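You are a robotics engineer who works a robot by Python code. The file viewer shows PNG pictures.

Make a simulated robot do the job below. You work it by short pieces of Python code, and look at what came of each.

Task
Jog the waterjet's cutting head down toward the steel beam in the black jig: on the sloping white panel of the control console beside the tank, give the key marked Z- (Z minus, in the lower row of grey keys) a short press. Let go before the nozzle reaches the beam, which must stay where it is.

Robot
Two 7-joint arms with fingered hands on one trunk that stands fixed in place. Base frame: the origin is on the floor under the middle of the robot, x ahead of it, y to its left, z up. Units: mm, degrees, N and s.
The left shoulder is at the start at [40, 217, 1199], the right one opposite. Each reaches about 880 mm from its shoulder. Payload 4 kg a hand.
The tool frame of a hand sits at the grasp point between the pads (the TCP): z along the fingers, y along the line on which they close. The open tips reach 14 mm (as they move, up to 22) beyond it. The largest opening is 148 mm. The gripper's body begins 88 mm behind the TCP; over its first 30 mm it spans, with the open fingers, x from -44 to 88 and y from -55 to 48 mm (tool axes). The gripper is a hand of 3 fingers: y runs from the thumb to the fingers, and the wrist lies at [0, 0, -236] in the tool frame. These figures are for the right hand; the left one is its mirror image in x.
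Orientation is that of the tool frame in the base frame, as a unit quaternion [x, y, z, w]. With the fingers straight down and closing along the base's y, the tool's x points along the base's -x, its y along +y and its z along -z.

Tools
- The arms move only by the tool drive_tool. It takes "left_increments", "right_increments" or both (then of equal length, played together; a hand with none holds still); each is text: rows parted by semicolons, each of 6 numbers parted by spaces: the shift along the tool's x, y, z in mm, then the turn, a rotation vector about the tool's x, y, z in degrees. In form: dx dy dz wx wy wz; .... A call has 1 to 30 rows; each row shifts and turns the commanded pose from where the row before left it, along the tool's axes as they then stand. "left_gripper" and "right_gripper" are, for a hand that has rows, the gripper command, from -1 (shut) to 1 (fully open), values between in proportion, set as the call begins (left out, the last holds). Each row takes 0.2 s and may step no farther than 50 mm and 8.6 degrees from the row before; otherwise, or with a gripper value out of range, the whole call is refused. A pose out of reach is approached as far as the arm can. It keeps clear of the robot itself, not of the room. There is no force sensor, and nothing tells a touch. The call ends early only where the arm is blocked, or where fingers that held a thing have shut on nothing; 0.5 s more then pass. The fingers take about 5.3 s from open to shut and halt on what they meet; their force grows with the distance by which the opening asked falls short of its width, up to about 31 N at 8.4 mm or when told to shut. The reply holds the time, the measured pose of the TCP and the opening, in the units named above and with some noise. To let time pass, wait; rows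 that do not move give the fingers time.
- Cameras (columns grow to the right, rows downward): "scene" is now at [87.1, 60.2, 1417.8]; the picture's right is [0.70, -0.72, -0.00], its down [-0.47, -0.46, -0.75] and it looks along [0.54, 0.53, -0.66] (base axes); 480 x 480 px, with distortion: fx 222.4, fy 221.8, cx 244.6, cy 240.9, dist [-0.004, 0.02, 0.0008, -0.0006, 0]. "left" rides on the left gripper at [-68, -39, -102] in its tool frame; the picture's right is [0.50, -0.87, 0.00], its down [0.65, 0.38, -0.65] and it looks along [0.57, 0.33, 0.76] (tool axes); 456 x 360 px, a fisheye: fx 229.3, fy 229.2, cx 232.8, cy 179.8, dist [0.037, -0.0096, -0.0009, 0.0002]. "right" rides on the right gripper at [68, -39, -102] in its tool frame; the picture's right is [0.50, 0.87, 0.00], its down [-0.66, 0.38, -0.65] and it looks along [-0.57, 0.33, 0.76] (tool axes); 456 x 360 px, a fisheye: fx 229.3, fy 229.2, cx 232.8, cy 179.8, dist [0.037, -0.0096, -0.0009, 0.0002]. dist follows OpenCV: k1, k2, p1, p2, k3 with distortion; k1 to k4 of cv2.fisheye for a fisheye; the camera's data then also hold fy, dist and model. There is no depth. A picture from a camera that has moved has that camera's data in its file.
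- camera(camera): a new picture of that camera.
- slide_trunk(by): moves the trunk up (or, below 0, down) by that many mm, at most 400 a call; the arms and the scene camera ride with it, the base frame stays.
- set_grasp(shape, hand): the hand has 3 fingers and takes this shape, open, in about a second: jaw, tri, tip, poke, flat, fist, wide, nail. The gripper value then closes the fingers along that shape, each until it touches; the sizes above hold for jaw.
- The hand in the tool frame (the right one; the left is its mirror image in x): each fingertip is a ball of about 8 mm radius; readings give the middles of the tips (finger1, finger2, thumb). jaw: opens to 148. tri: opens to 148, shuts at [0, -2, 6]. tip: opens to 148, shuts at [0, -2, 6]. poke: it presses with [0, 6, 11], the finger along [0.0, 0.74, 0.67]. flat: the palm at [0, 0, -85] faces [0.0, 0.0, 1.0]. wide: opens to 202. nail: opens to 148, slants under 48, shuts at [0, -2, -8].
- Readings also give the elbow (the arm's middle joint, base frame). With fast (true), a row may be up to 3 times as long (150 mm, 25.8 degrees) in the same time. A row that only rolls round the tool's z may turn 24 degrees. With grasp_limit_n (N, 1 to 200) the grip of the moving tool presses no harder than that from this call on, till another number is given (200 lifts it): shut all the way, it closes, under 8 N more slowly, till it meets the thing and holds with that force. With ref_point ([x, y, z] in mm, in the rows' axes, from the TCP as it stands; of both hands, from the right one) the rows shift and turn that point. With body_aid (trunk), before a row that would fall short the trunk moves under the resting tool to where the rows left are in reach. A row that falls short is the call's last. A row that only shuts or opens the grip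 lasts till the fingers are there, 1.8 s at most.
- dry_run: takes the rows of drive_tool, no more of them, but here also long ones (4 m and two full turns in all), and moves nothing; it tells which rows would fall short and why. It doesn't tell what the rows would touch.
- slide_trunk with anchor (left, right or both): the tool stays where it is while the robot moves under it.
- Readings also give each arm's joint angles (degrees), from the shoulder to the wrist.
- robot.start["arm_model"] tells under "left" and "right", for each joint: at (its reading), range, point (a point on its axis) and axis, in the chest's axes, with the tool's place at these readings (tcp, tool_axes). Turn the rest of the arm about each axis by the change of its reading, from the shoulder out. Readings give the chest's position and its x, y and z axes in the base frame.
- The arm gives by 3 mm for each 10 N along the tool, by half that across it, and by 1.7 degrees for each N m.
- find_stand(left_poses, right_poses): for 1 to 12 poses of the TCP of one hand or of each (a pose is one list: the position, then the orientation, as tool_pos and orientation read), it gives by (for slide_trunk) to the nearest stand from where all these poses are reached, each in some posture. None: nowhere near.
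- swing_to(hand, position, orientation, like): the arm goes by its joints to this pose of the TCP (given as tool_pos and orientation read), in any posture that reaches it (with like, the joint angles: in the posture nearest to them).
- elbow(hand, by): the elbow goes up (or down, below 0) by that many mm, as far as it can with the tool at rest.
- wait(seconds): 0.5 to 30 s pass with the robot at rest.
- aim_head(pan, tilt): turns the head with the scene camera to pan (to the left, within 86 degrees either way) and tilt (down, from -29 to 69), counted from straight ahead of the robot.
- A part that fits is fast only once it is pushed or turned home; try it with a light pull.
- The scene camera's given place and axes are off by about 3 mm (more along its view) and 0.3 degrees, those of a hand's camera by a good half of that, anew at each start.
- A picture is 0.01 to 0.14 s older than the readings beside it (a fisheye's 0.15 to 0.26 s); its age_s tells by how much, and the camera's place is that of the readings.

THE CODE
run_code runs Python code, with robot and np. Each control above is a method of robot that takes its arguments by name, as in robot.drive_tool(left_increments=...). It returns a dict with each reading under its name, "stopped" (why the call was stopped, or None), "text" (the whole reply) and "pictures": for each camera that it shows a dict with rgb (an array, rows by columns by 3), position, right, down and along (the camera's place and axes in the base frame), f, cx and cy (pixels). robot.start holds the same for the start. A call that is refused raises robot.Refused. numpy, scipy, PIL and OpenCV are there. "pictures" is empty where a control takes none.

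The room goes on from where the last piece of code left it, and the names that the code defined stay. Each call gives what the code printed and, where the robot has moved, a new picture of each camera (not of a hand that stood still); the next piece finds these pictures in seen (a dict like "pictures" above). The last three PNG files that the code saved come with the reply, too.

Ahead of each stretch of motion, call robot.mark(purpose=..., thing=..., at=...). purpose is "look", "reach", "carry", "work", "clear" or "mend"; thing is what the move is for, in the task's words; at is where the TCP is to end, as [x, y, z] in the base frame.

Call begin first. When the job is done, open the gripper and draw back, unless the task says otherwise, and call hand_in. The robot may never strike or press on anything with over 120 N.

Request:
begin()

```text
The code runs in /workdir/runs/start0.
time: 0.0
left_tool_pos: [400.1, 429.5, 1320.4]
left_orientation: [0.0, 1.0, 0.0, 0.0]
left_width: 147.7
left_shape: jaw
left_fingertips: [[-71.4, 41.4, 5.8], [70.9, 40.7, 6.3], [-0.1, -82.0, 5.7]]
left_joint angles: [124.6, -7.8, 71.0, 75.8, -14.6, 163.0, 114.8]
left_elbow: [334.6, 194.8, 1415.3]
right_tool_pos: [452.4, 32.6, 1266.4]
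right_orientation: [0.0, 1.0, -0.001, 0.0]
right_width: 147.8
right_shape: jaw
right_fingertips: [[71.1, 40.6, 5.7], [-70.7, 40.7, 5.3], [-0.4, -82.5, 6.1]]
right_joint angles: [124.8, 3.6, -85.8, 69.4, -109.8, 135.9, 110.8]
right_elbow: [341.3, -208.2, 1412.6]
trunk travel left (down, up): [-370.0, 136.0]
chest position: [6.2, 0.6, 1197.6]
chest axes: [[1.0, 0.0, -0.0045], [0.0, 1.0, -0.001], [0.0045, 0.001, 1.0]]
head pan, tilt: [44.1, 40.8]
at 0 s; pictures: scene, right, left
```

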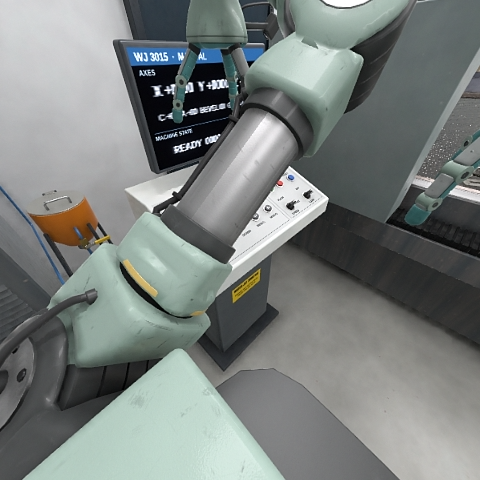

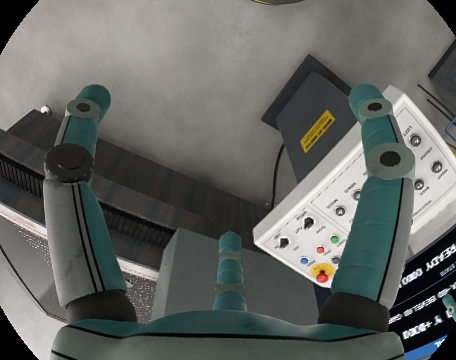

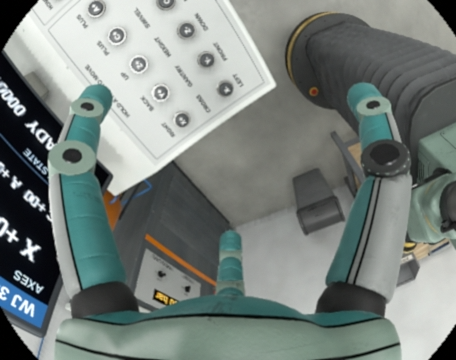

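```python
import cv2, pickle
from PIL import Image
st=robot.start
print(st.keys())
for k,p in st['pictures'].items():
    print(k,{a:b for a,b in p.items() if a!='rgb'})
    im=Image.fromarray(p['rgb'])
    if k!='scene': im=im.rotate(180)
    im.resize((im.width*3,im.height*3),Image.LANCZOS).save(f'{k}0.png')
print(st['arm_model'])
```

```text
dict_keys(['stopped', 'text', 'time', 'left_tool_pos', 'left_orientation', 'left_width', 'left_shape', 'left_fingertips', 'left_joint angles', 'left_elbow', 'right_tool_pos', 'right_orientation', 'right_width', 'right_shape', 'right_fingertips', 'right_joint angles', 'right_elbow', 'trunk travel left (down, up)', 'chest position', 'chest axes', 'head pan, tilt', 'pictures', 'arm_model'])
scene {'position': array([  87.1,   60.2, 1417.8]), 'right': array([ 0.6957, -0.7183, -0.0024]), 'down': array([-0.4725, -0.455 , -0.7548]), 'along': array([ 0.5411,  0.5263, -0.6559]), 'f': 222.4, 'cx': 244.6, 'cy': 240.9, 'fy': 221.8, 'dist': array([-0.004 ,  0.02  ,  0.0008, -0.0006,  0.    ]), 'model': 'radial', 'age_s': 0.033}
right {'position': array([ 384. ,   -5.9, 1368.2]), 'right': array([-0.4998,  0.8662, -0.0019]), 'down': array([0.6555, 0.3796, 0.6529]), 'along': array([ 0.5662,  0.325 , -0.7575]), 'f': 229.3, 'cx': 232.8, 'cy': 179.8, 'fy': 229.2, 'dist': array([ 0.037 , -0.0096, -0.0009,  0.0002]), 'model': 'fisheye', 'age_s': 0.189}
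left {'position': array([ 469.5,  390.6, 1421.6]), 'right': array([-4.989e-01, -8.667e-01, -4.000e-04]), 'down': array([-0.6548,  0.3768,  0.6552]), 'along': array([-0.5677,  0.3271, -0.7555]), 'f': 229.3, 'cx': 232.8, 'cy': 179.8, 'fy': 229.2, 'dist': array([ 0.037 , -0.0096, -0.0009,  0.0002]), 'model': 'fisheye', 'age_s': 0.207}
{'left': {'at': [124.63, -7.83, 71.05, 75.83, -14.63, 162.96, 114.8], 'range': [[-66.0, 170.0], [-23.0, 147.0], [-147.0, 147.0], [2.0, 144.0], [-164.0, 164.0], [-164.0, 164.0], [-172.0, 172.0]], 'point': [[34.6, 145.2, 1.1], [34.6, 215.4, 1.2], [123.6, 200.4, 63.3], [329.0, 193.6, 218.4], [364.0, 260.5, 274.1], [386.9, 425.7, 362.7], [387.4, 425.8, 307.7]], 'axis': [[0.0, -1.0, -0.001], [-0.572, -0.0008, 0.8203], [-0.8126, 0.1367, -0.5665], [-0.5772, -0.3225, 0.7502], [-0.1212, -0.8747, -0.4693], [-0.3676, -0.7869, 0.4957], [-0.0086, -0.0017, 1.0]], 'slides': [False, False, False, False, False, False, False], 'tcp': [388.9, 426.1, 127.0], 'tool_axes': [[-1.0, 0.0001, -0.0086], [0.0001, 1.0, 0.0017], [0.0086, 0.0017, -1.0]]}, 'right': {'at': [124.76, 3.56, -85.81, 69.39, -109.8, 135.93, 110.84], 'range': [[-66.0, 170.0], [-23.0, 147.0], [-147.0, 147.0], [2.0, 144.0], [-164.0, 164.0], [-164.0, 164.0], [-172.0, 172.0]], 'point': [[34.6, -147.6, 0.8], [34.6, -217.7, 0.8], [124.1, -224.6, 63.5], [333.4, -210.7, 212.8], [382.6, -142.1, 253.9], [438.5, 29.7, 309.0], [438.9, 29.7, 254.0]], 'axis': [[0.0, -1.0, -0.001], [0.5739, 0.0008, -0.8189], [0.8174, -0.0626, 0.5727], [-0.5761, -0.0737, 0.8141], [0.296, 0.9095, 0.2918], [-0.3038, 0.8098, -0.502], [0.0082, 0.0009, -1.0]], 'slides': [False, False, False, False, False, False, False], 'tcp': [440.4, 29.9, 73.3], 'tool_axes': [[-1.0, 0.0001, -0.0082], [0.0001, 1.0, 0.0009], [0.0082, 0.0009, -1.0]]}}
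at 0 s; pictures: scene0.png, right0.png, left0.png
```

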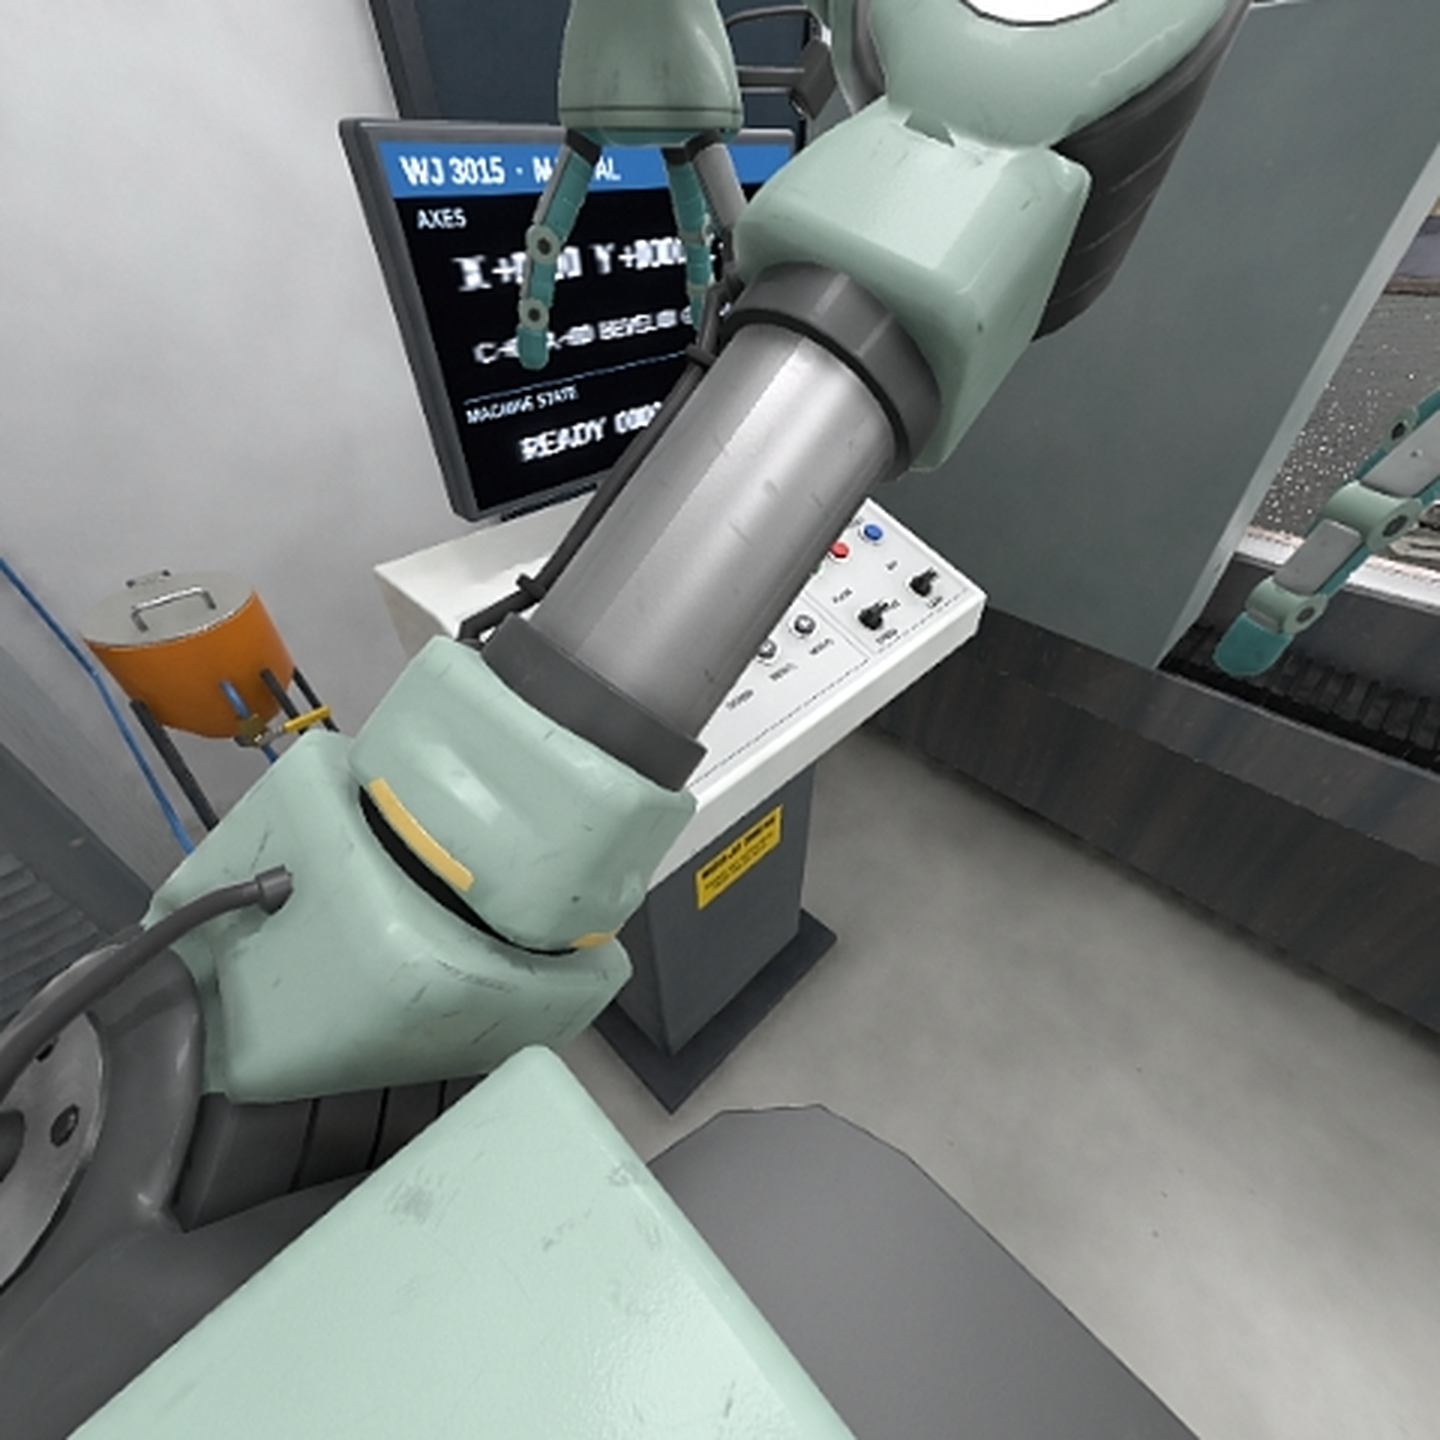

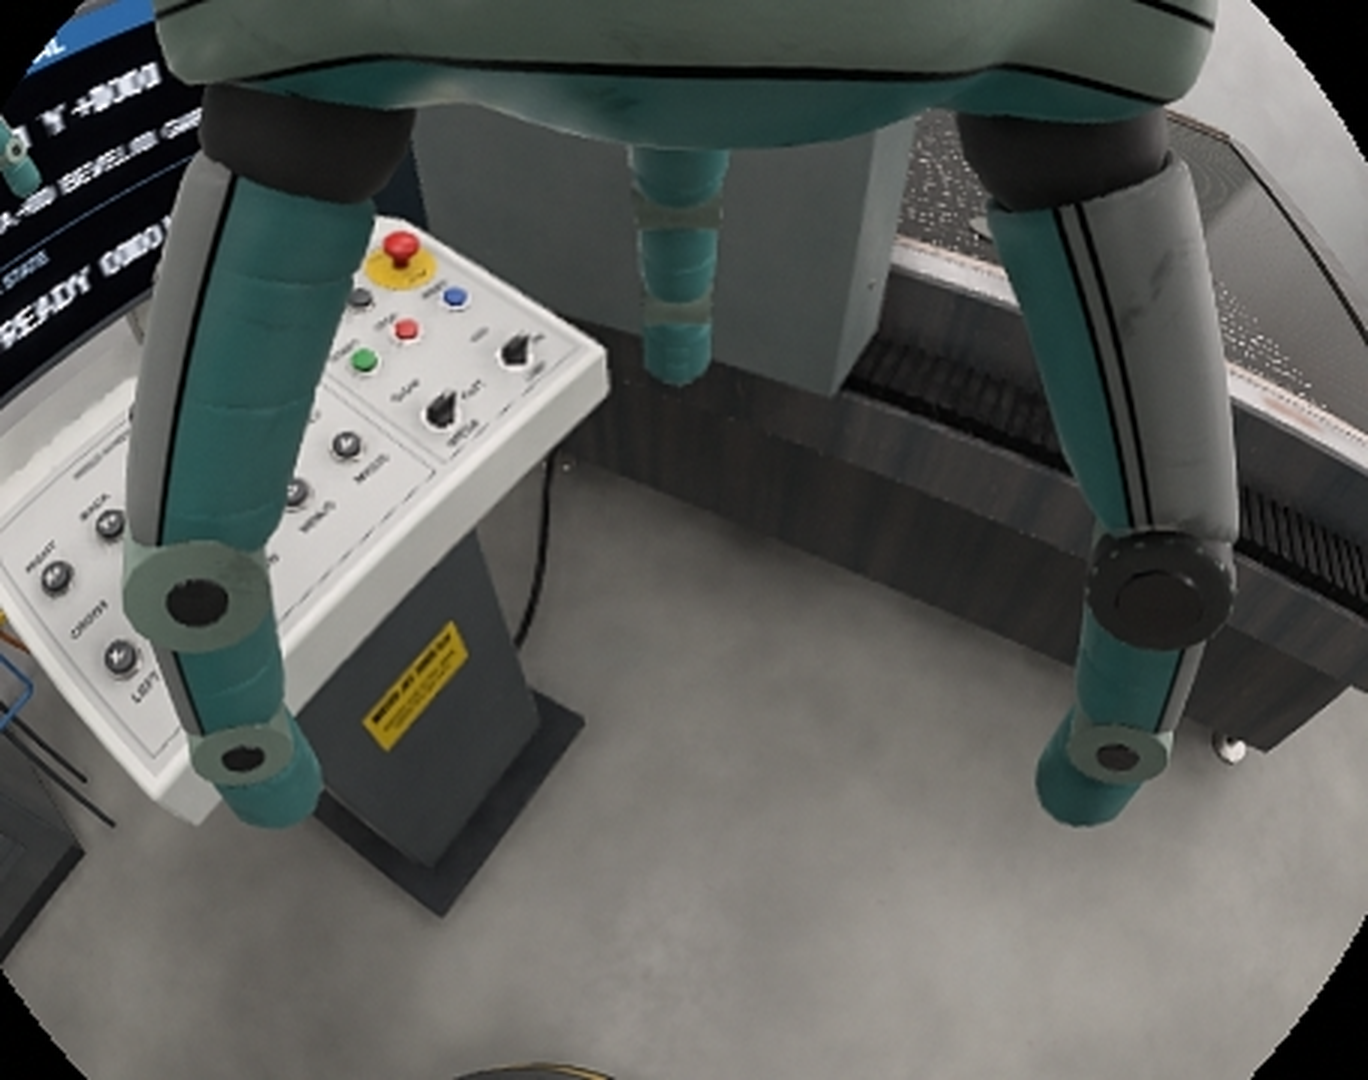

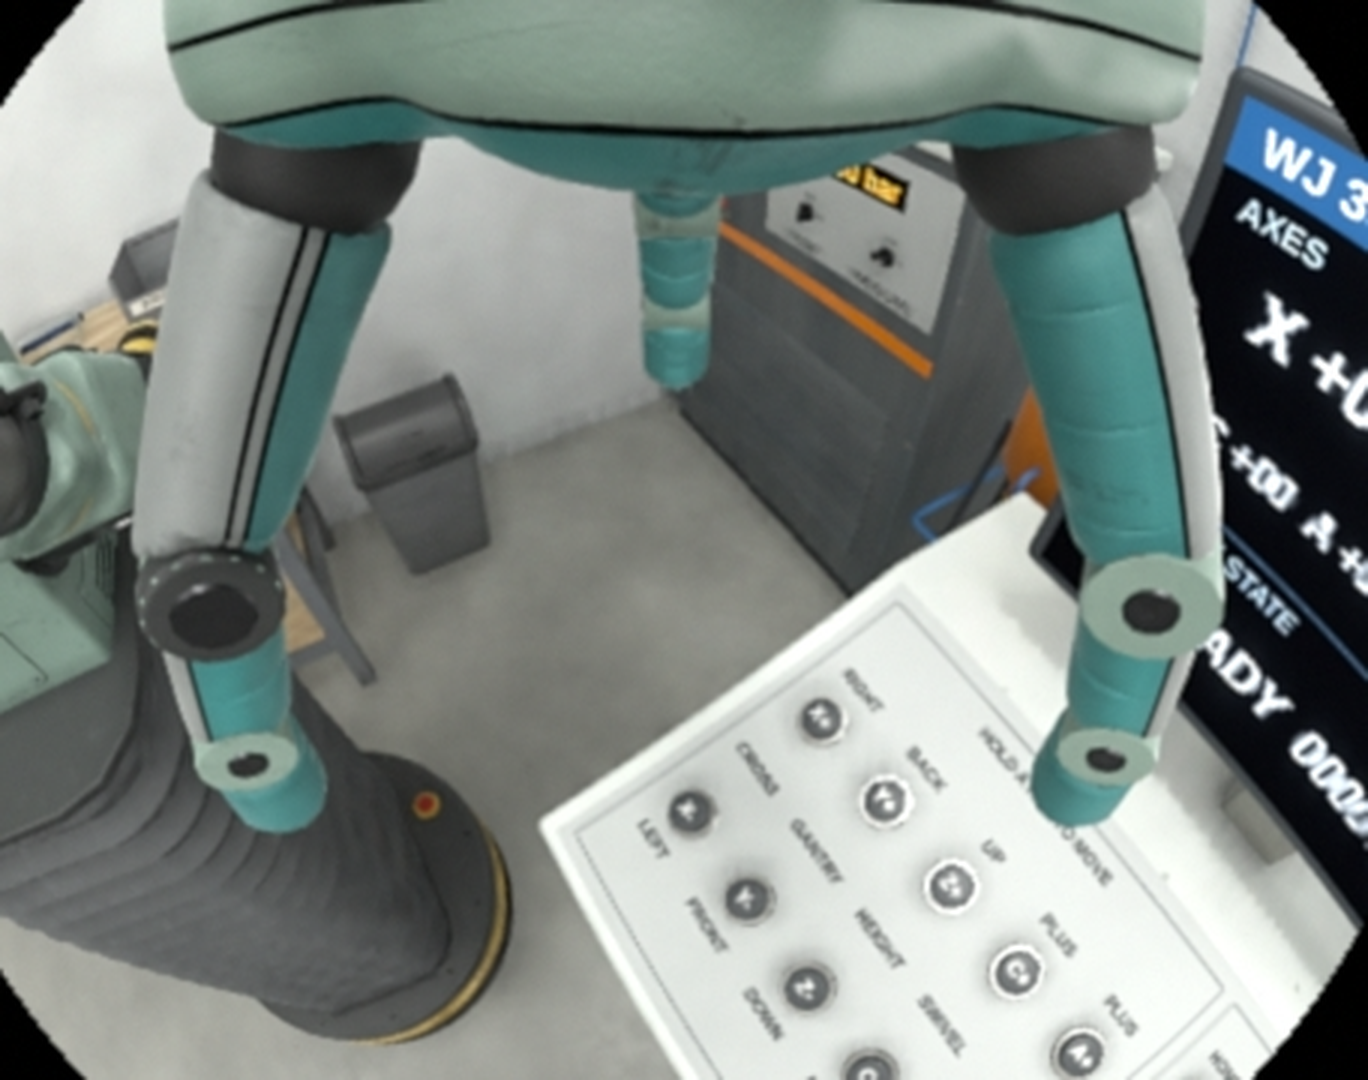

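```python
from scipy.spatial.transform import Rotation as Rot
np.set_printoptions(precision=2,suppress=True)
def ray(p,u,v):
    K=np.array([[p['f'],0,p['cx']],[0,p['fy'],p['cy']],[0,0,1.]])
    pt=np.array([[[u,v]]],float)
    if p['model']=='fisheye': n=cv2.fisheye.undistortPoints(pt,K,np.array(p['dist'],float))[0,0]
    else: n=cv2.undistortPoints(pt,K,np.array(p['dist'],float))[0,0]
    d=n[0]*p['right']+n[1]*p['down']+p['along']
    return np.array(p['position'],float),d/np.linalg.norm(d)
def proj(p,X):
    X=np.atleast_2d(np.array(X,float))-p['position']
    c=np.stack([X@p['right'],X@p['down'],X@p['along']],1)
    K=np.array([[p['f'],0,p['cx']],[0,p['fy'],p['cy']],[0,0,1.]])
    if p['model']=='fisheye':
        r=np.hypot(c[:,0],c[:,1]);th=np.arctan2(r,c[:,2]);k=p['dist']
        td=th*(1+k[0]*th**2+k[1]*th**4+k[2]*th**6+k[3]*th**8)
        return np.stack([p['f']*td*c[:,0]/r+p['cx'],p['fy']*td*c[:,1]/r+p['cy']],1)
    return cv2.projectPoints(c,np.zeros(3),np.zeros(3),K,np.array(p['dist'],float))[0][:,0]
def tri(rs):
    A=np.zeros((3,3));b=np.zeros(3)
    for o,d in rs:
        M=np.eye(3)-np.outer(d,d);A+=M;b+=M@o
    X=np.linalg.solve(A,b)
    return X,np.array([np.linalg.norm(np.cross(X-o,d)) for o,d in rs])
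P0=st['pictures']
def rr(cam,u,v):
    u=(u+.5)/3-.5;v=(v+.5)/3-.5
    if cam!='scene': u=455-u;v=359-v
    return ray(P0[cam],u,v)
print('X+',tri([rr('left',821,717),rr('right',56,577)]))
print('Y+',tri([rr('left',886,800),rr('right',109,524)]))
print('X-',tri([rr('left',690,810),rr('right',121,657)]))
print('C-',tri([rr('left',868,1075),rr('right',294,492),rr('scene',766,649)]))
print('A-',tri([rr('right',346,444),rr('scene',804,624)]))
print('corner FL',tri([rr('left',541,822),rr('right',150,797)]))
print('corner FR',tri([rr('scene',985,597),rr('right',605,350)]))
print('blue',tri([rr('scene',872,532),rr('right',455,296)]))
print('red',tri([rr('scene',839,549),rr('right',406,329)]))
```

```text
X+ (array([ 349.54,  577.13, 1012.89]), array([1.26, 1.26]))
Y+ (array([ 418.64,  577.6 , 1013.65]), array([0.03, 0.03]))
X- (array([349.58, 477.31, 976.44]), array([1.2, 1.2]))
C- (array([557.23, 472.49, 982.99]), array([4.94, 3.76, 4.85]))
A- (array([620.91, 464.79, 991.06]), array([3.09, 3.09]))
corner FL (array([291.81, 387.  , 936.16]), array([1.71, 1.71]))
corner FR (array([903.92, 373.53, 946.37]), array([2.15, 2.15]))
blue (array([ 842.01,  528.05, 1010.72]), array([3.54, 3.54]))
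red (array([ 765.39,  526.65, 1012.69]), array([3.87, 3.87]))
at 0 s; pictures: none, as the robot has not moved
```

```python
robot.mark(purpose="look",thing="cutting head and steel beam",at=st['left_tool_pos'])
r=robot.aim_head(pan=5,tilt=15)
print(r['text'])
def show(p,name,s=3,box=None,rot=0):
    im=Image.fromarray(p['rgb'])
    if box: im=im.crop(box)
    im=im.resize((im.width*s,im.height*s),Image.LANCZOS)
    if rot: im=im.rotate(rot)
    im.save(name)
P1=robot.camera(camera='scene')['pictures']['scene']
show(P1,'s1.png')
```

```text
time: 1.4
left_tool_pos: [400.2, 429.4, 1320.6]
left_orientation: [0.0, 1.0, -0.001, -0.001]
left_width: 147.7
left_shape: jaw
left_fingertips: [[-71.4, 41.4, 5.8], [70.9, 40.7, 6.3], [-0.1, -82.0, 5.7]]
left_joint angles: [124.7, -7.8, 71.2, 75.7, -14.8, 163.0, 114.9]
left_elbow: [335.7, 192.0, 1412.5]
right_tool_pos: [452.5, 32.5, 1266.4]
right_orientation: [0.0, 1.0, -0.001, 0.0]
right_width: 147.8
right_shape: jaw
right_fingertips: [[71.1, 40.6, 5.7], [-70.7, 40.7, 5.3], [-0.4, -82.5, 6.1]]
right_joint angles: [124.8, 3.5, -85.9, 69.3, -109.8, 136.0, 110.7]
right_elbow: [341.3, -208.2, 1412.6]
trunk travel left (down, up): [-370.0, 136.0]
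chest position: [6.2, 0.6, 1197.6]
chest axes: [[1.0, 0.0, -0.0045], [0.0, 1.0, -0.001], [0.0045, 0.001, 1.0]]
head pan, tilt: [4.9, 15.0]
at 1 s; pictures: scene, s1.png
```

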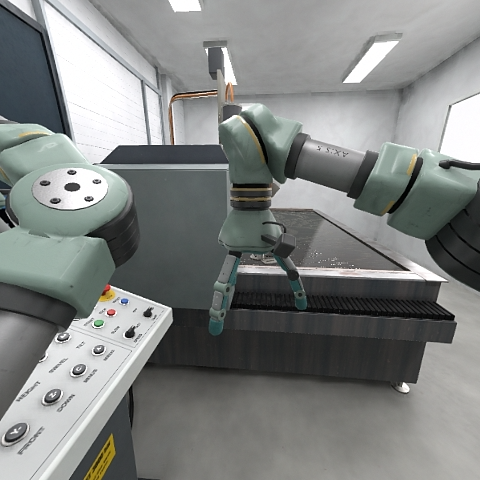

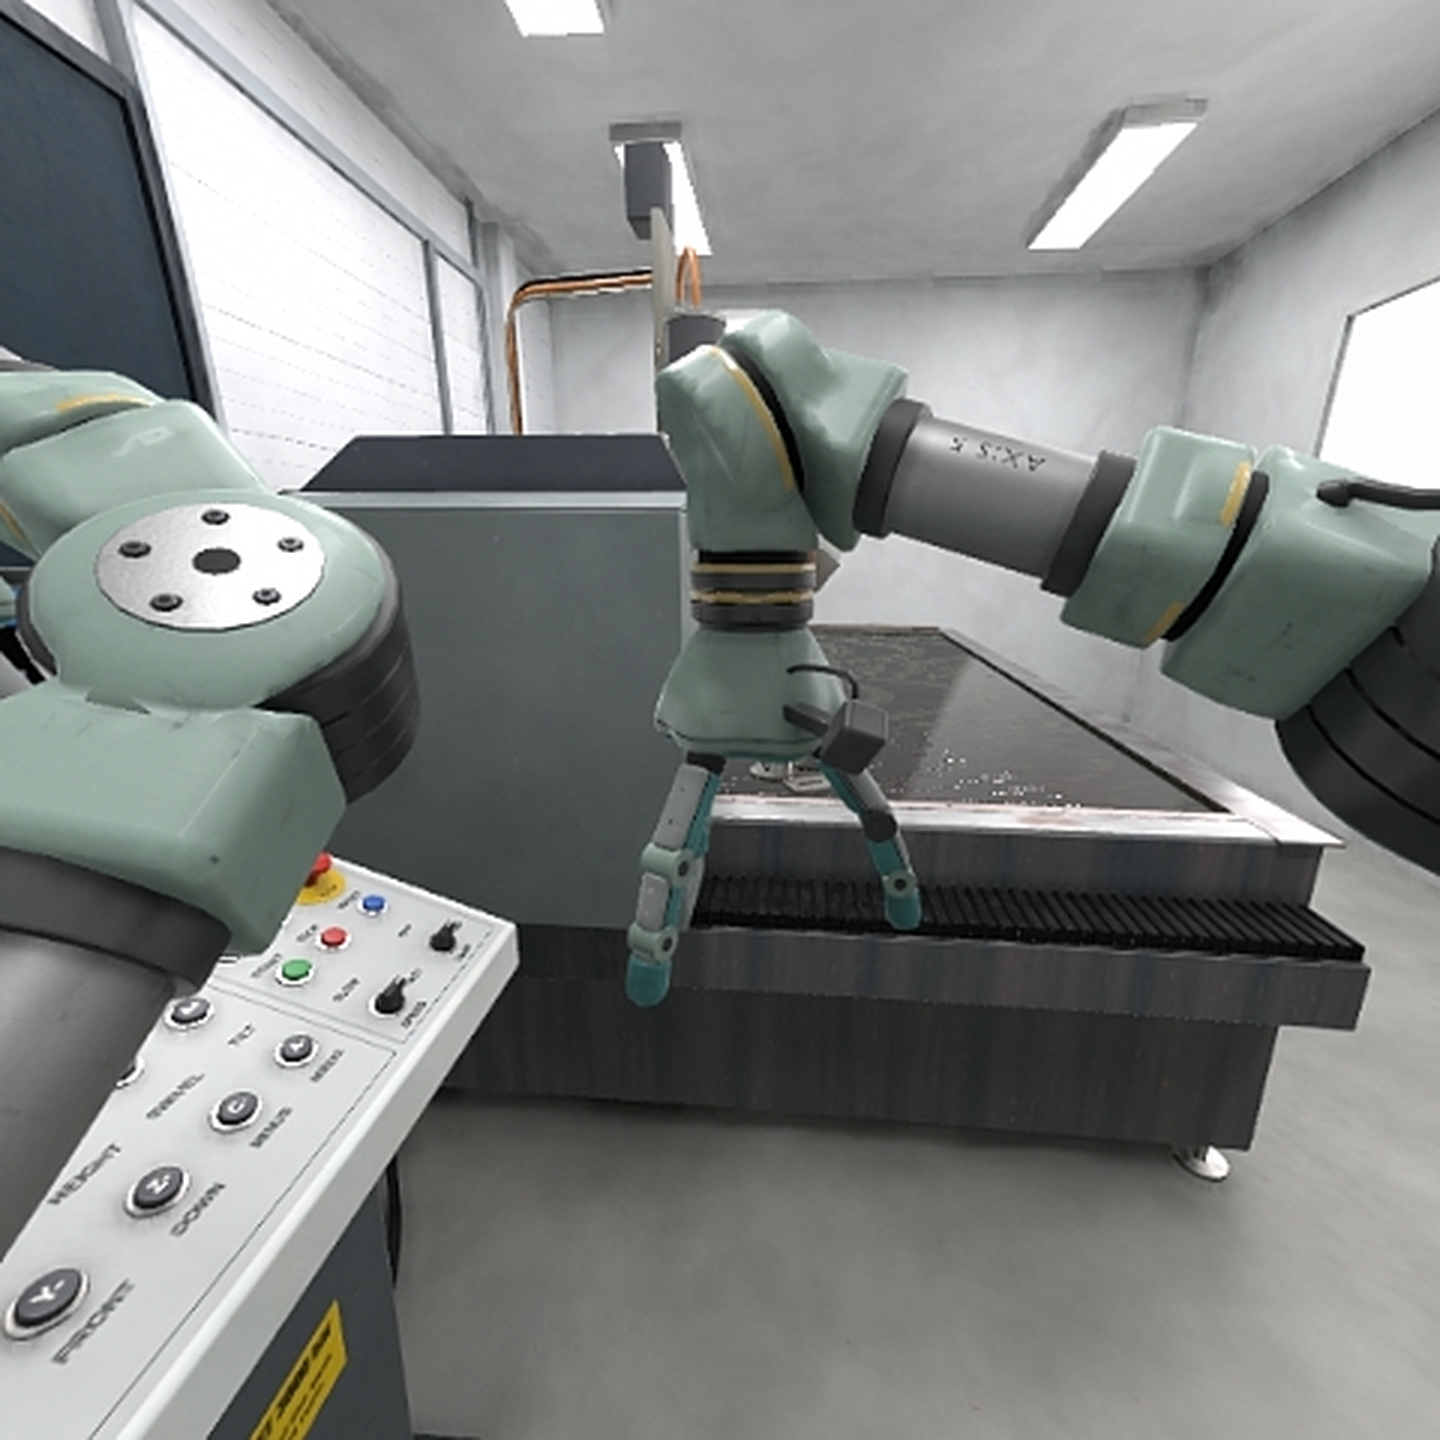

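```python
print({a:b for a,b in P1.items() if a!='rgb'})
def r1(u,v): return ray(P1,(u+.5)/3-.5,(v+.5)/3-.5)
print('Y-',tri([rr('left',747,899),r1(47,1296)]))
print('Z-',tri([rr('left',808,987),r1(157,1185)]))
print('C-',tri([rr('left',868,1075),r1(235,1107),rr('scene',766,649)]))
print('A+',tri([rr('left',1079,1053),r1(189,1008)]))
print('A-',tri([rr('right',346,444),r1(296,1047)]))
def avg(cam,n=6):
    ps=[robot.camera(camera=cam)['pictures'][cam] for i in range(n)]
    p=dict(ps[-1]);p['rgb']=np.mean([q['rgb'] for q in ps],0).astype(np.uint8)
    for k in ['position','right','down','along']: p[k]=np.mean([q[k] for q in ps],0)
    return p
S1=avg('scene');L1=avg('left');R1=avg('right')
show(S1,'a.png',7,(0,280,180,470))
show(L1,'b.png',7,(70,0,270,150))
show(R1,'c.png',7,(250,120,456,300))
```

```text
{'position': array([ 119.7,    9.4, 1458.4]), 'right': array([ 0.09, -1.  ,  0.  ]), 'down': array([-0.26, -0.02, -0.96]), 'along': array([ 0.96,  0.08, -0.26]), 'f': 222.4, 'cx': 244.6, 'cy': 240.9, 'fy': 221.8, 'dist': array([-0.  ,  0.02,  0.  , -0.  ,  0.  ]), 'model': 'radial', 'age_s': 0.022}
Y- (array([418.64, 476.89, 983.99]), array([1.55, 1.55]))
Z- (array([486.32, 476.54, 986.79]), array([0.58, 0.58]))
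C- (array([553.89, 472.4 , 989.55]), array([2.7 , 2.76, 5.43]))
A+ (array([ 617.26,  568.8 , 1030.97]), array([0.3, 0.3]))
A- (array([628.89, 480.27, 978.5 ]), array([3.12, 3.12]))
at 1 s; pictures: a.png, b.png, c.png
```

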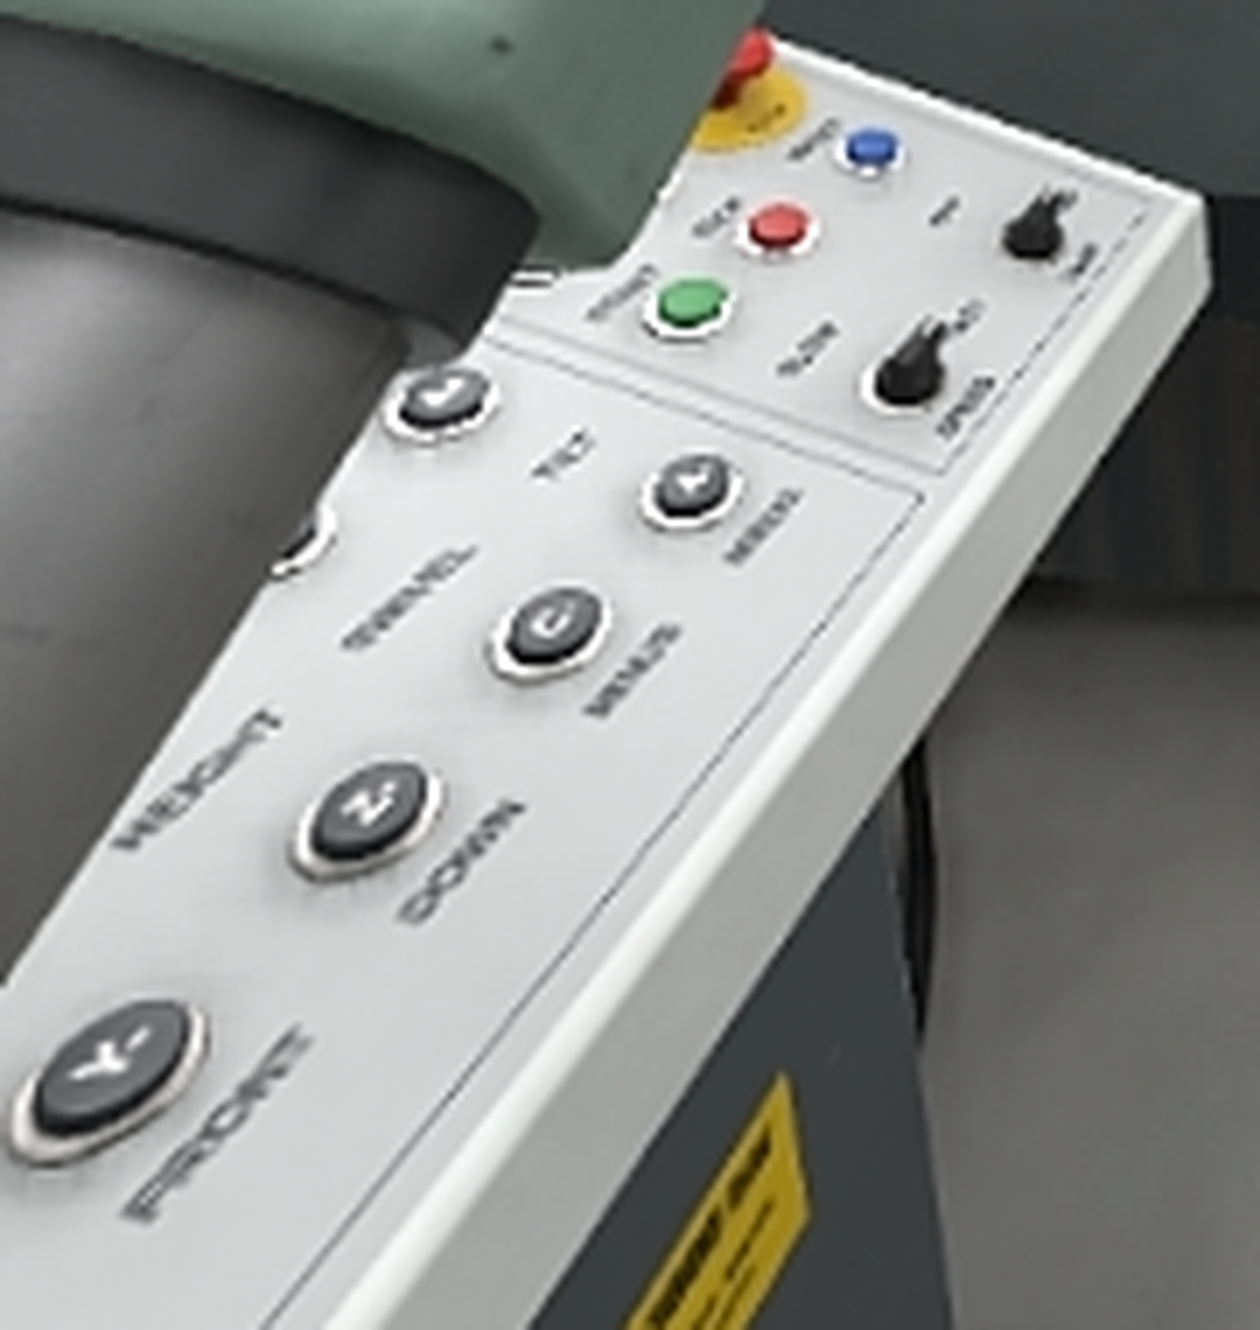

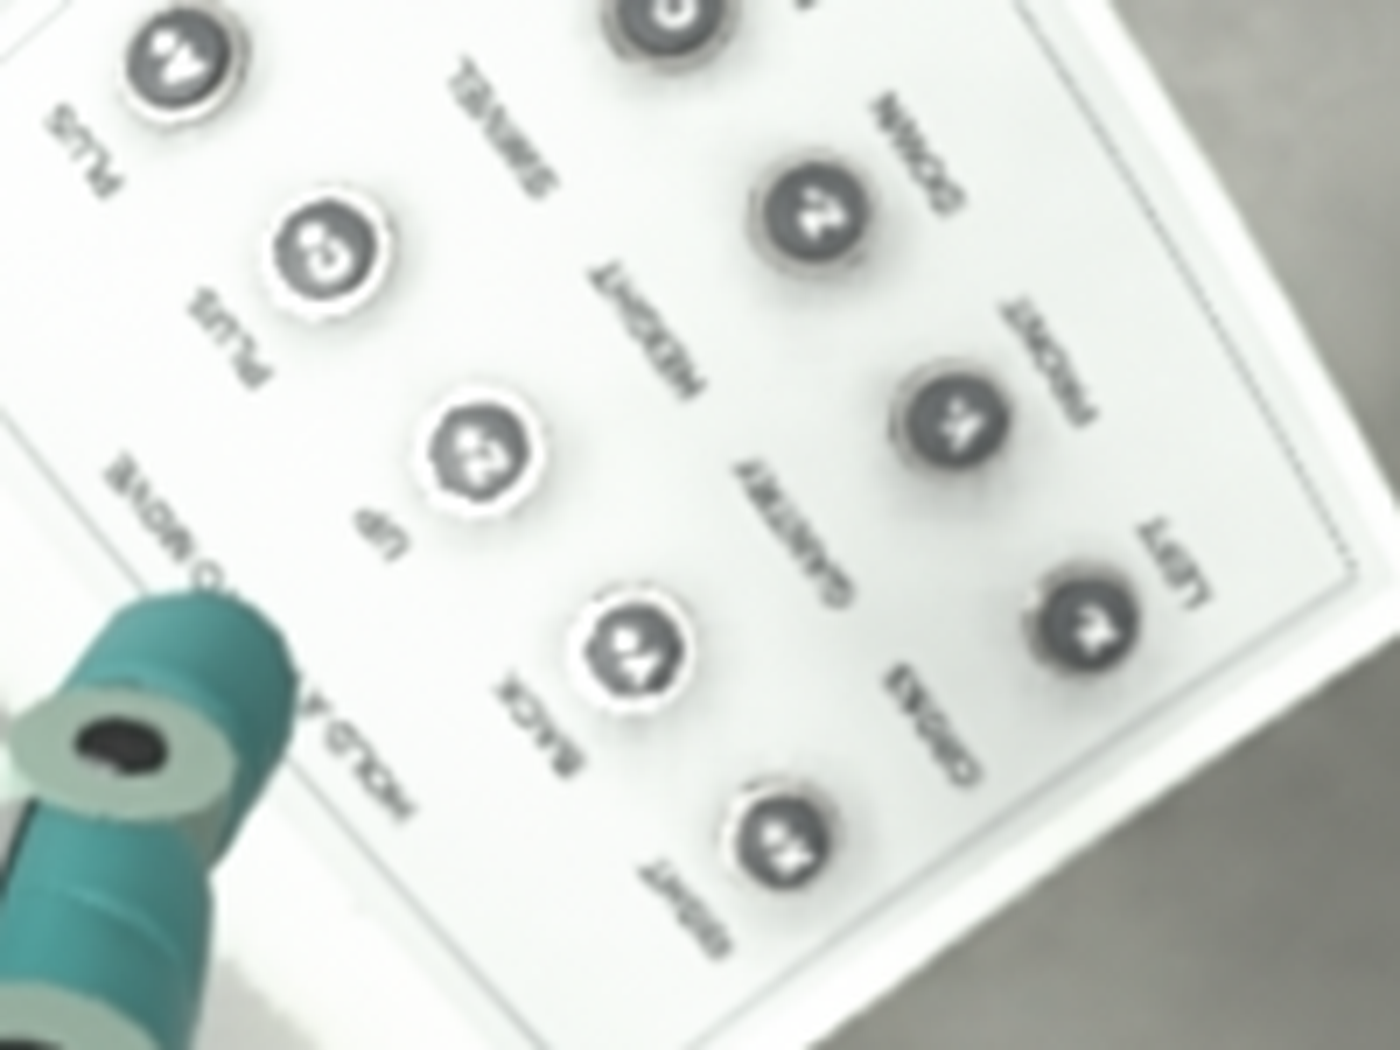

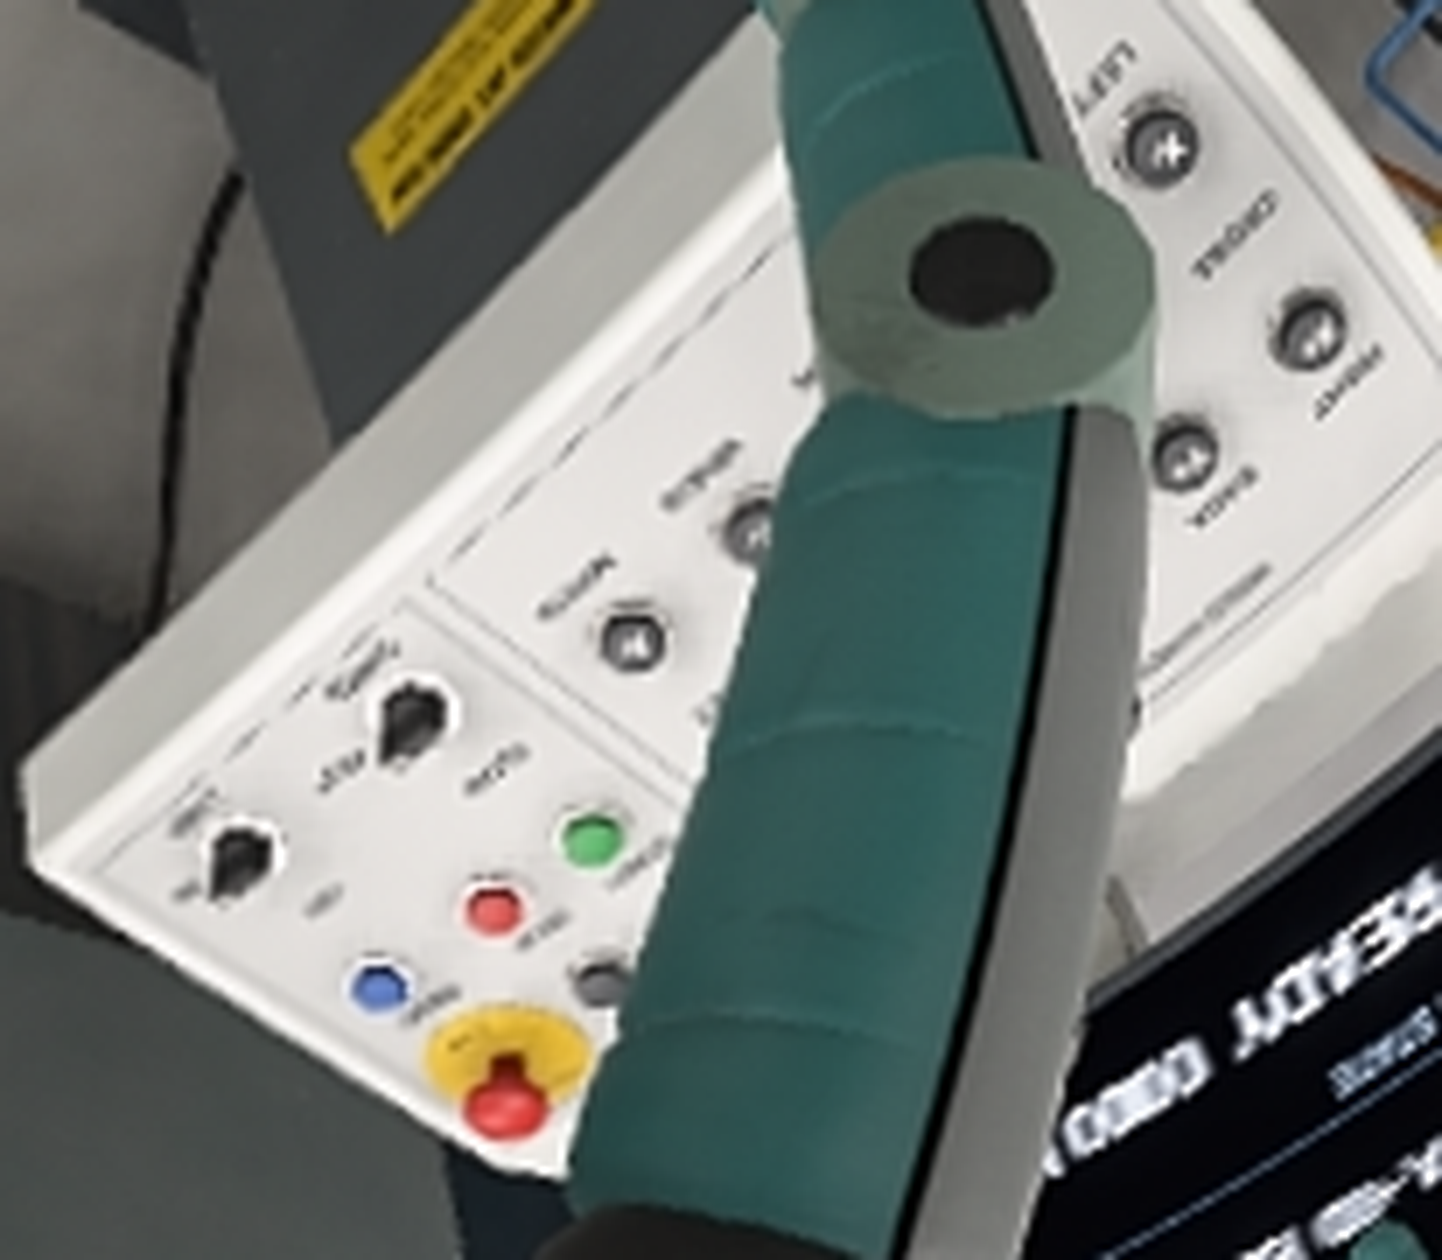

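```python
def rows_to(p0,q0,p1,q1,n,ease=True):
    R0=Rot.from_quat(q0);R1_=Rot.from_quat(q1);rv=(R0.inv()*R1_).as_rotvec()
    p0=np.array(p0,float);p1=np.array(p1,float)
    t=np.linspace(0,1,n+1)
    s=(0.5*t+0.5*(3*t**2-2*t**3)) if ease else t
    out=[]
    for a,b in zip(s[:-1],s[1:]):
        Ra=R0*Rot.from_rotvec(rv*a)
        out.append(np.r_[Ra.inv().apply((p1-p0)*(b-a)),np.degrees(rv*(b-a))])
    return out
def txt(rows): return '; '.join(' '.join(f'{x:.3f}' for x in r) for r in rows)
tgt=[452,-68,1266]
rows=rows_to(r['right_tool_pos'],r['right_orientation'],tgt,r['right_orientation'],4)
print(robot.dry_run(right_increments=txt(rows))['text'])
rowsL=rows_to(r['left_tool_pos'],r['left_orientation'],[486,450,1050],[0,1,0,0],9)+[np.array([0,22,60,0,0,0])]
print(robot.dry_run(left_increments=txt(rowsL))['text'])
robot.mark(purpose="look",thing="gap between the nozzle and the steel beam",at=tgt)
r=robot.drive_tool(right_increments=txt(rows))
print(r['text'])
S2=avg('scene')
show(S2,'a.png',8,(190,130,340,290))
```

```text
every row is in reach
right fingertips at the last pose, as now bent (base frame): [[379.0, -28.0, 1261.0], [521.0, -28.0, 1261.0], [450.0, -151.0, 1261.0]]
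every row is in reach
left fingertips at the last pose, as now bent (base frame): [[557.0, 512.0, 986.0], [415.0, 512.0, 985.0], [486.0, 389.0, 985.0]]
time: 3.5
left_tool_pos: [400.7, 428.1, 1321.4]
left_orientation: [0.0, 1.0, 0.0, -0.001]
left_width: 147.7
left_shape: jaw
left_fingertips: [[-71.4, 41.4, 5.8], [70.9, 40.7, 6.3], [-0.1, -82.0, 5.7]]
left_joint angles: [124.7, -7.8, 71.2, 75.7, -14.8, 163.0, 114.9]
left_elbow: [333.1, 194.8, 1414.3]
right_tool_pos: [450.1, -69.2, 1268.9]
right_orientation: [0.0, 1.0, -0.001, 0.0]
right_width: 147.8
right_shape: jaw
right_fingertips: [[71.1, 40.6, 5.7], [-70.7, 40.7, 5.3], [-0.4, -82.5, 6.1]]
right_joint angles: [125.8, 18.7, -87.5, 82.2, -108.8, 136.7, 107.8]
right_elbow: [326.2, -307.4, 1408.1]
right joints allow a turn about the tool's z of: [80.0, -280.0]
trunk travel left (down, up): [-370.0, 136.0]
chest position: [5.3, 0.5, 1199.5]
chest axes: [[1.0, 0.0, -0.0045], [0.0, 1.0, -0.0004], [0.0045, 0.0004, 1.0]]
head pan, tilt: [4.9, 15.0]
at 4 s; pictures: scene, right, a.png
```

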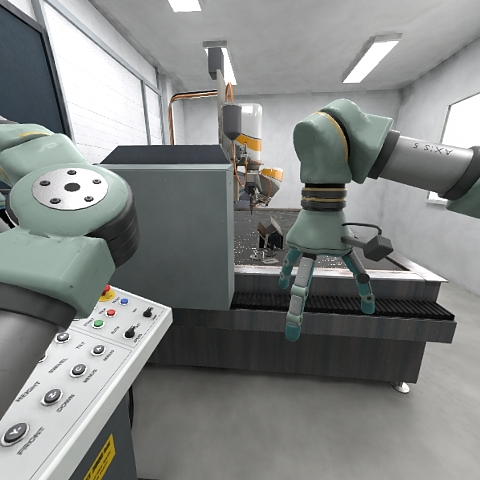

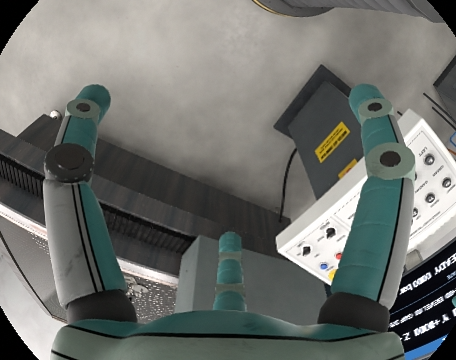

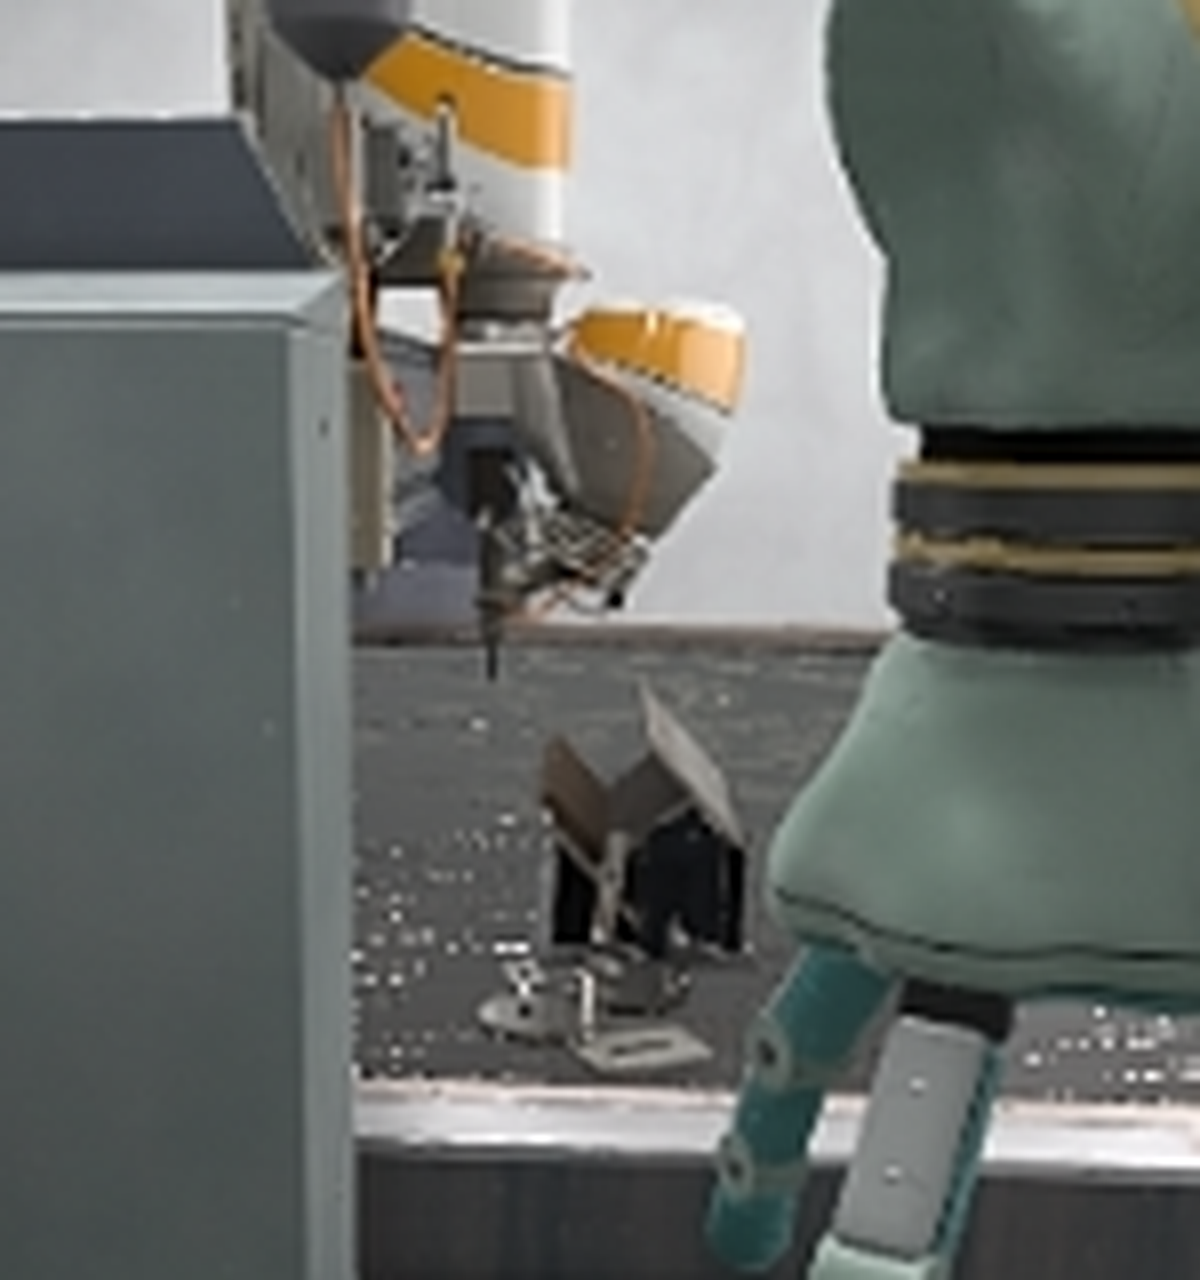

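```python
K=np.array([486.5,476.5,985.]); n=np.array([0,-np.sin(np.radians(20)),np.cos(np.radians(20))])
hover=K+n*55+np.array([0,-6,11])
robot.mark(purpose="reach",thing="key marked Z-",at=hover.round().tolist())
r=robot.set_grasp(shape='poke',hand='left')
print(r['text'])
```

```text
time: 5.1
left_tool_pos: [400.7, 428.1, 1321.4]
left_orientation: [0.0, 1.0, 0.0, -0.001]
left_width: 0.0
left_shape: poke
left_fingertips: [[-15.0, 7.9, -31.0], [14.7, 8.1, -30.1], [0.1, 5.0, 3.1]]
left_joint angles: [124.7, -7.8, 71.2, 75.7, -14.8, 163.0, 114.9]
left_elbow: [333.1, 194.8, 1414.3]
right_tool_pos: [450.1, -69.3, 1268.9]
right_orientation: [0.0, 1.0, -0.001, 0.0]
right_width: 147.8
right_shape: jaw
right_fingertips: [[71.1, 40.6, 5.7], [-70.7, 40.7, 5.3], [-0.4, -82.5, 6.1]]
right_joint angles: [125.8, 18.7, -87.5, 82.2, -108.8, 136.7, 107.8]
right_elbow: [326.2, -307.4, 1408.1]
trunk travel left (down, up): [-370.0, 136.0]
chest position: [5.3, 0.5, 1199.5]
chest axes: [[1.0, 0.0, -0.0045], [0.0, 1.0, -0.0004], [0.0045, 0.0004, 1.0]]
head pan, tilt: [4.9, 15.0]
at 5 s; pictures: scene, left
```

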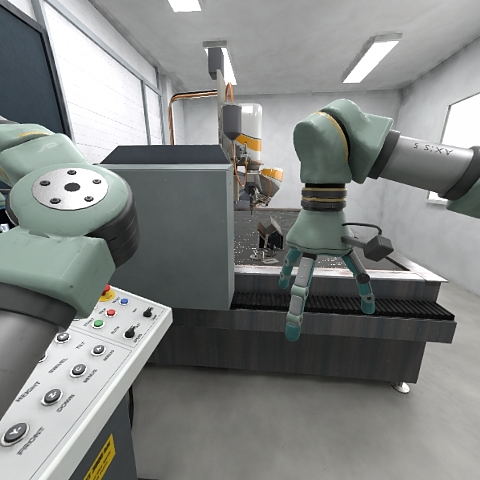

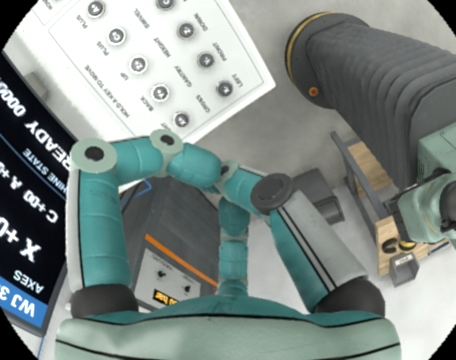

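```python
tipc=np.array([0.1,5.0,3.1]); Q=[0,1,0,0]; RQ=Rot.from_quat(Q)
def tcp_for(K,h): return K+n*(h+8)-RQ.apply(tipc)
# knuckle places
Lp=seen['left']; T=np.array(r['left_tool_pos'])
for (u,v,sx) in [(94,153,-1),(168,139,-1),(272,188,1)]:
    o,d=ray(Lp,u,v);o=RQ.inv().apply(o-T);d=RQ.inv().apply(d)
    if sx<0:
        m=np.array([0.5,0.866,0]);t=(-12-o@m)/(d@m);print(o+t*d)
hover=tcp_for(K,40);print(hover)
rows=rows_to(r['left_tool_pos'],r['left_orientation'],hover,Q,9)
d=robot.dry_run(left_increments=txt(rows));print(d['text'])
robot.mark(purpose="reach",thing="key marked Z-",at=hover.round().tolist())
r=robot.drive_tool(left_increments=txt(rows))
print(r['text'])
S3=avg('scene');L3=avg('left');R3=avg('right')
show(S3,'a.png',7,(0,280,180,470))
show(L3,'b.png',3)
show(R3,'c.png',6,(250,120,456,360))
```

```text
[-59.06  20.24 -43.65]
[-40.06   9.27 -18.24]
[ 486.6   455.08 1033.21]
every row is in reach
left fingertips at the last pose, as now bent (base frame): [[501.0, 462.0, 1065.0], [471.0, 463.0, 1065.0], [486.0, 459.0, 1030.0]]
time: 7.6
left_tool_pos: [487.3, 455.8, 1032.6]
left_orientation: [0.0, 1.0, -0.001, -0.001]
left_width: 0.0
left_shape: poke
left_fingertips: [[-17.1, 10.0, -32.9], [17.0, 9.0, -32.0], [0.7, -0.7, 4.8]]
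left_joint angles: [84.5, -6.2, 67.9, 88.1, 39.3, 144.6, 133.0]
left_elbow: [405.1, 204.7, 1173.3]
right_tool_pos: [449.8, -69.2, 1269.1]
right_orientation: [0.0, 1.0, -0.001, 0.0]
right_width: 147.8
right_shape: jaw
right_fingertips: [[71.1, 40.6, 5.7], [-70.7, 40.7, 5.3], [-0.4, -82.5, 6.1]]
right_joint angles: [126.0, 18.7, -87.5, 82.2, -108.8, 136.8, 107.8]
right_elbow: [324.5, -304.3, 1408.6]
left joints allow a turn about the tool's z of: [360.0, -50.0]
trunk travel left (down, up): [-370.0, 136.0]
chest position: [5.9, -0.1, 1197.1]
chest axes: [[1.0, 0.0, -0.0048], [0.0, 1.0, -0.0004], [0.0048, 0.0004, 1.0]]
head pan, tilt: [4.9, 15.0]
at 8 s; pictures: scene, left, a.png, b.png, c.png
```

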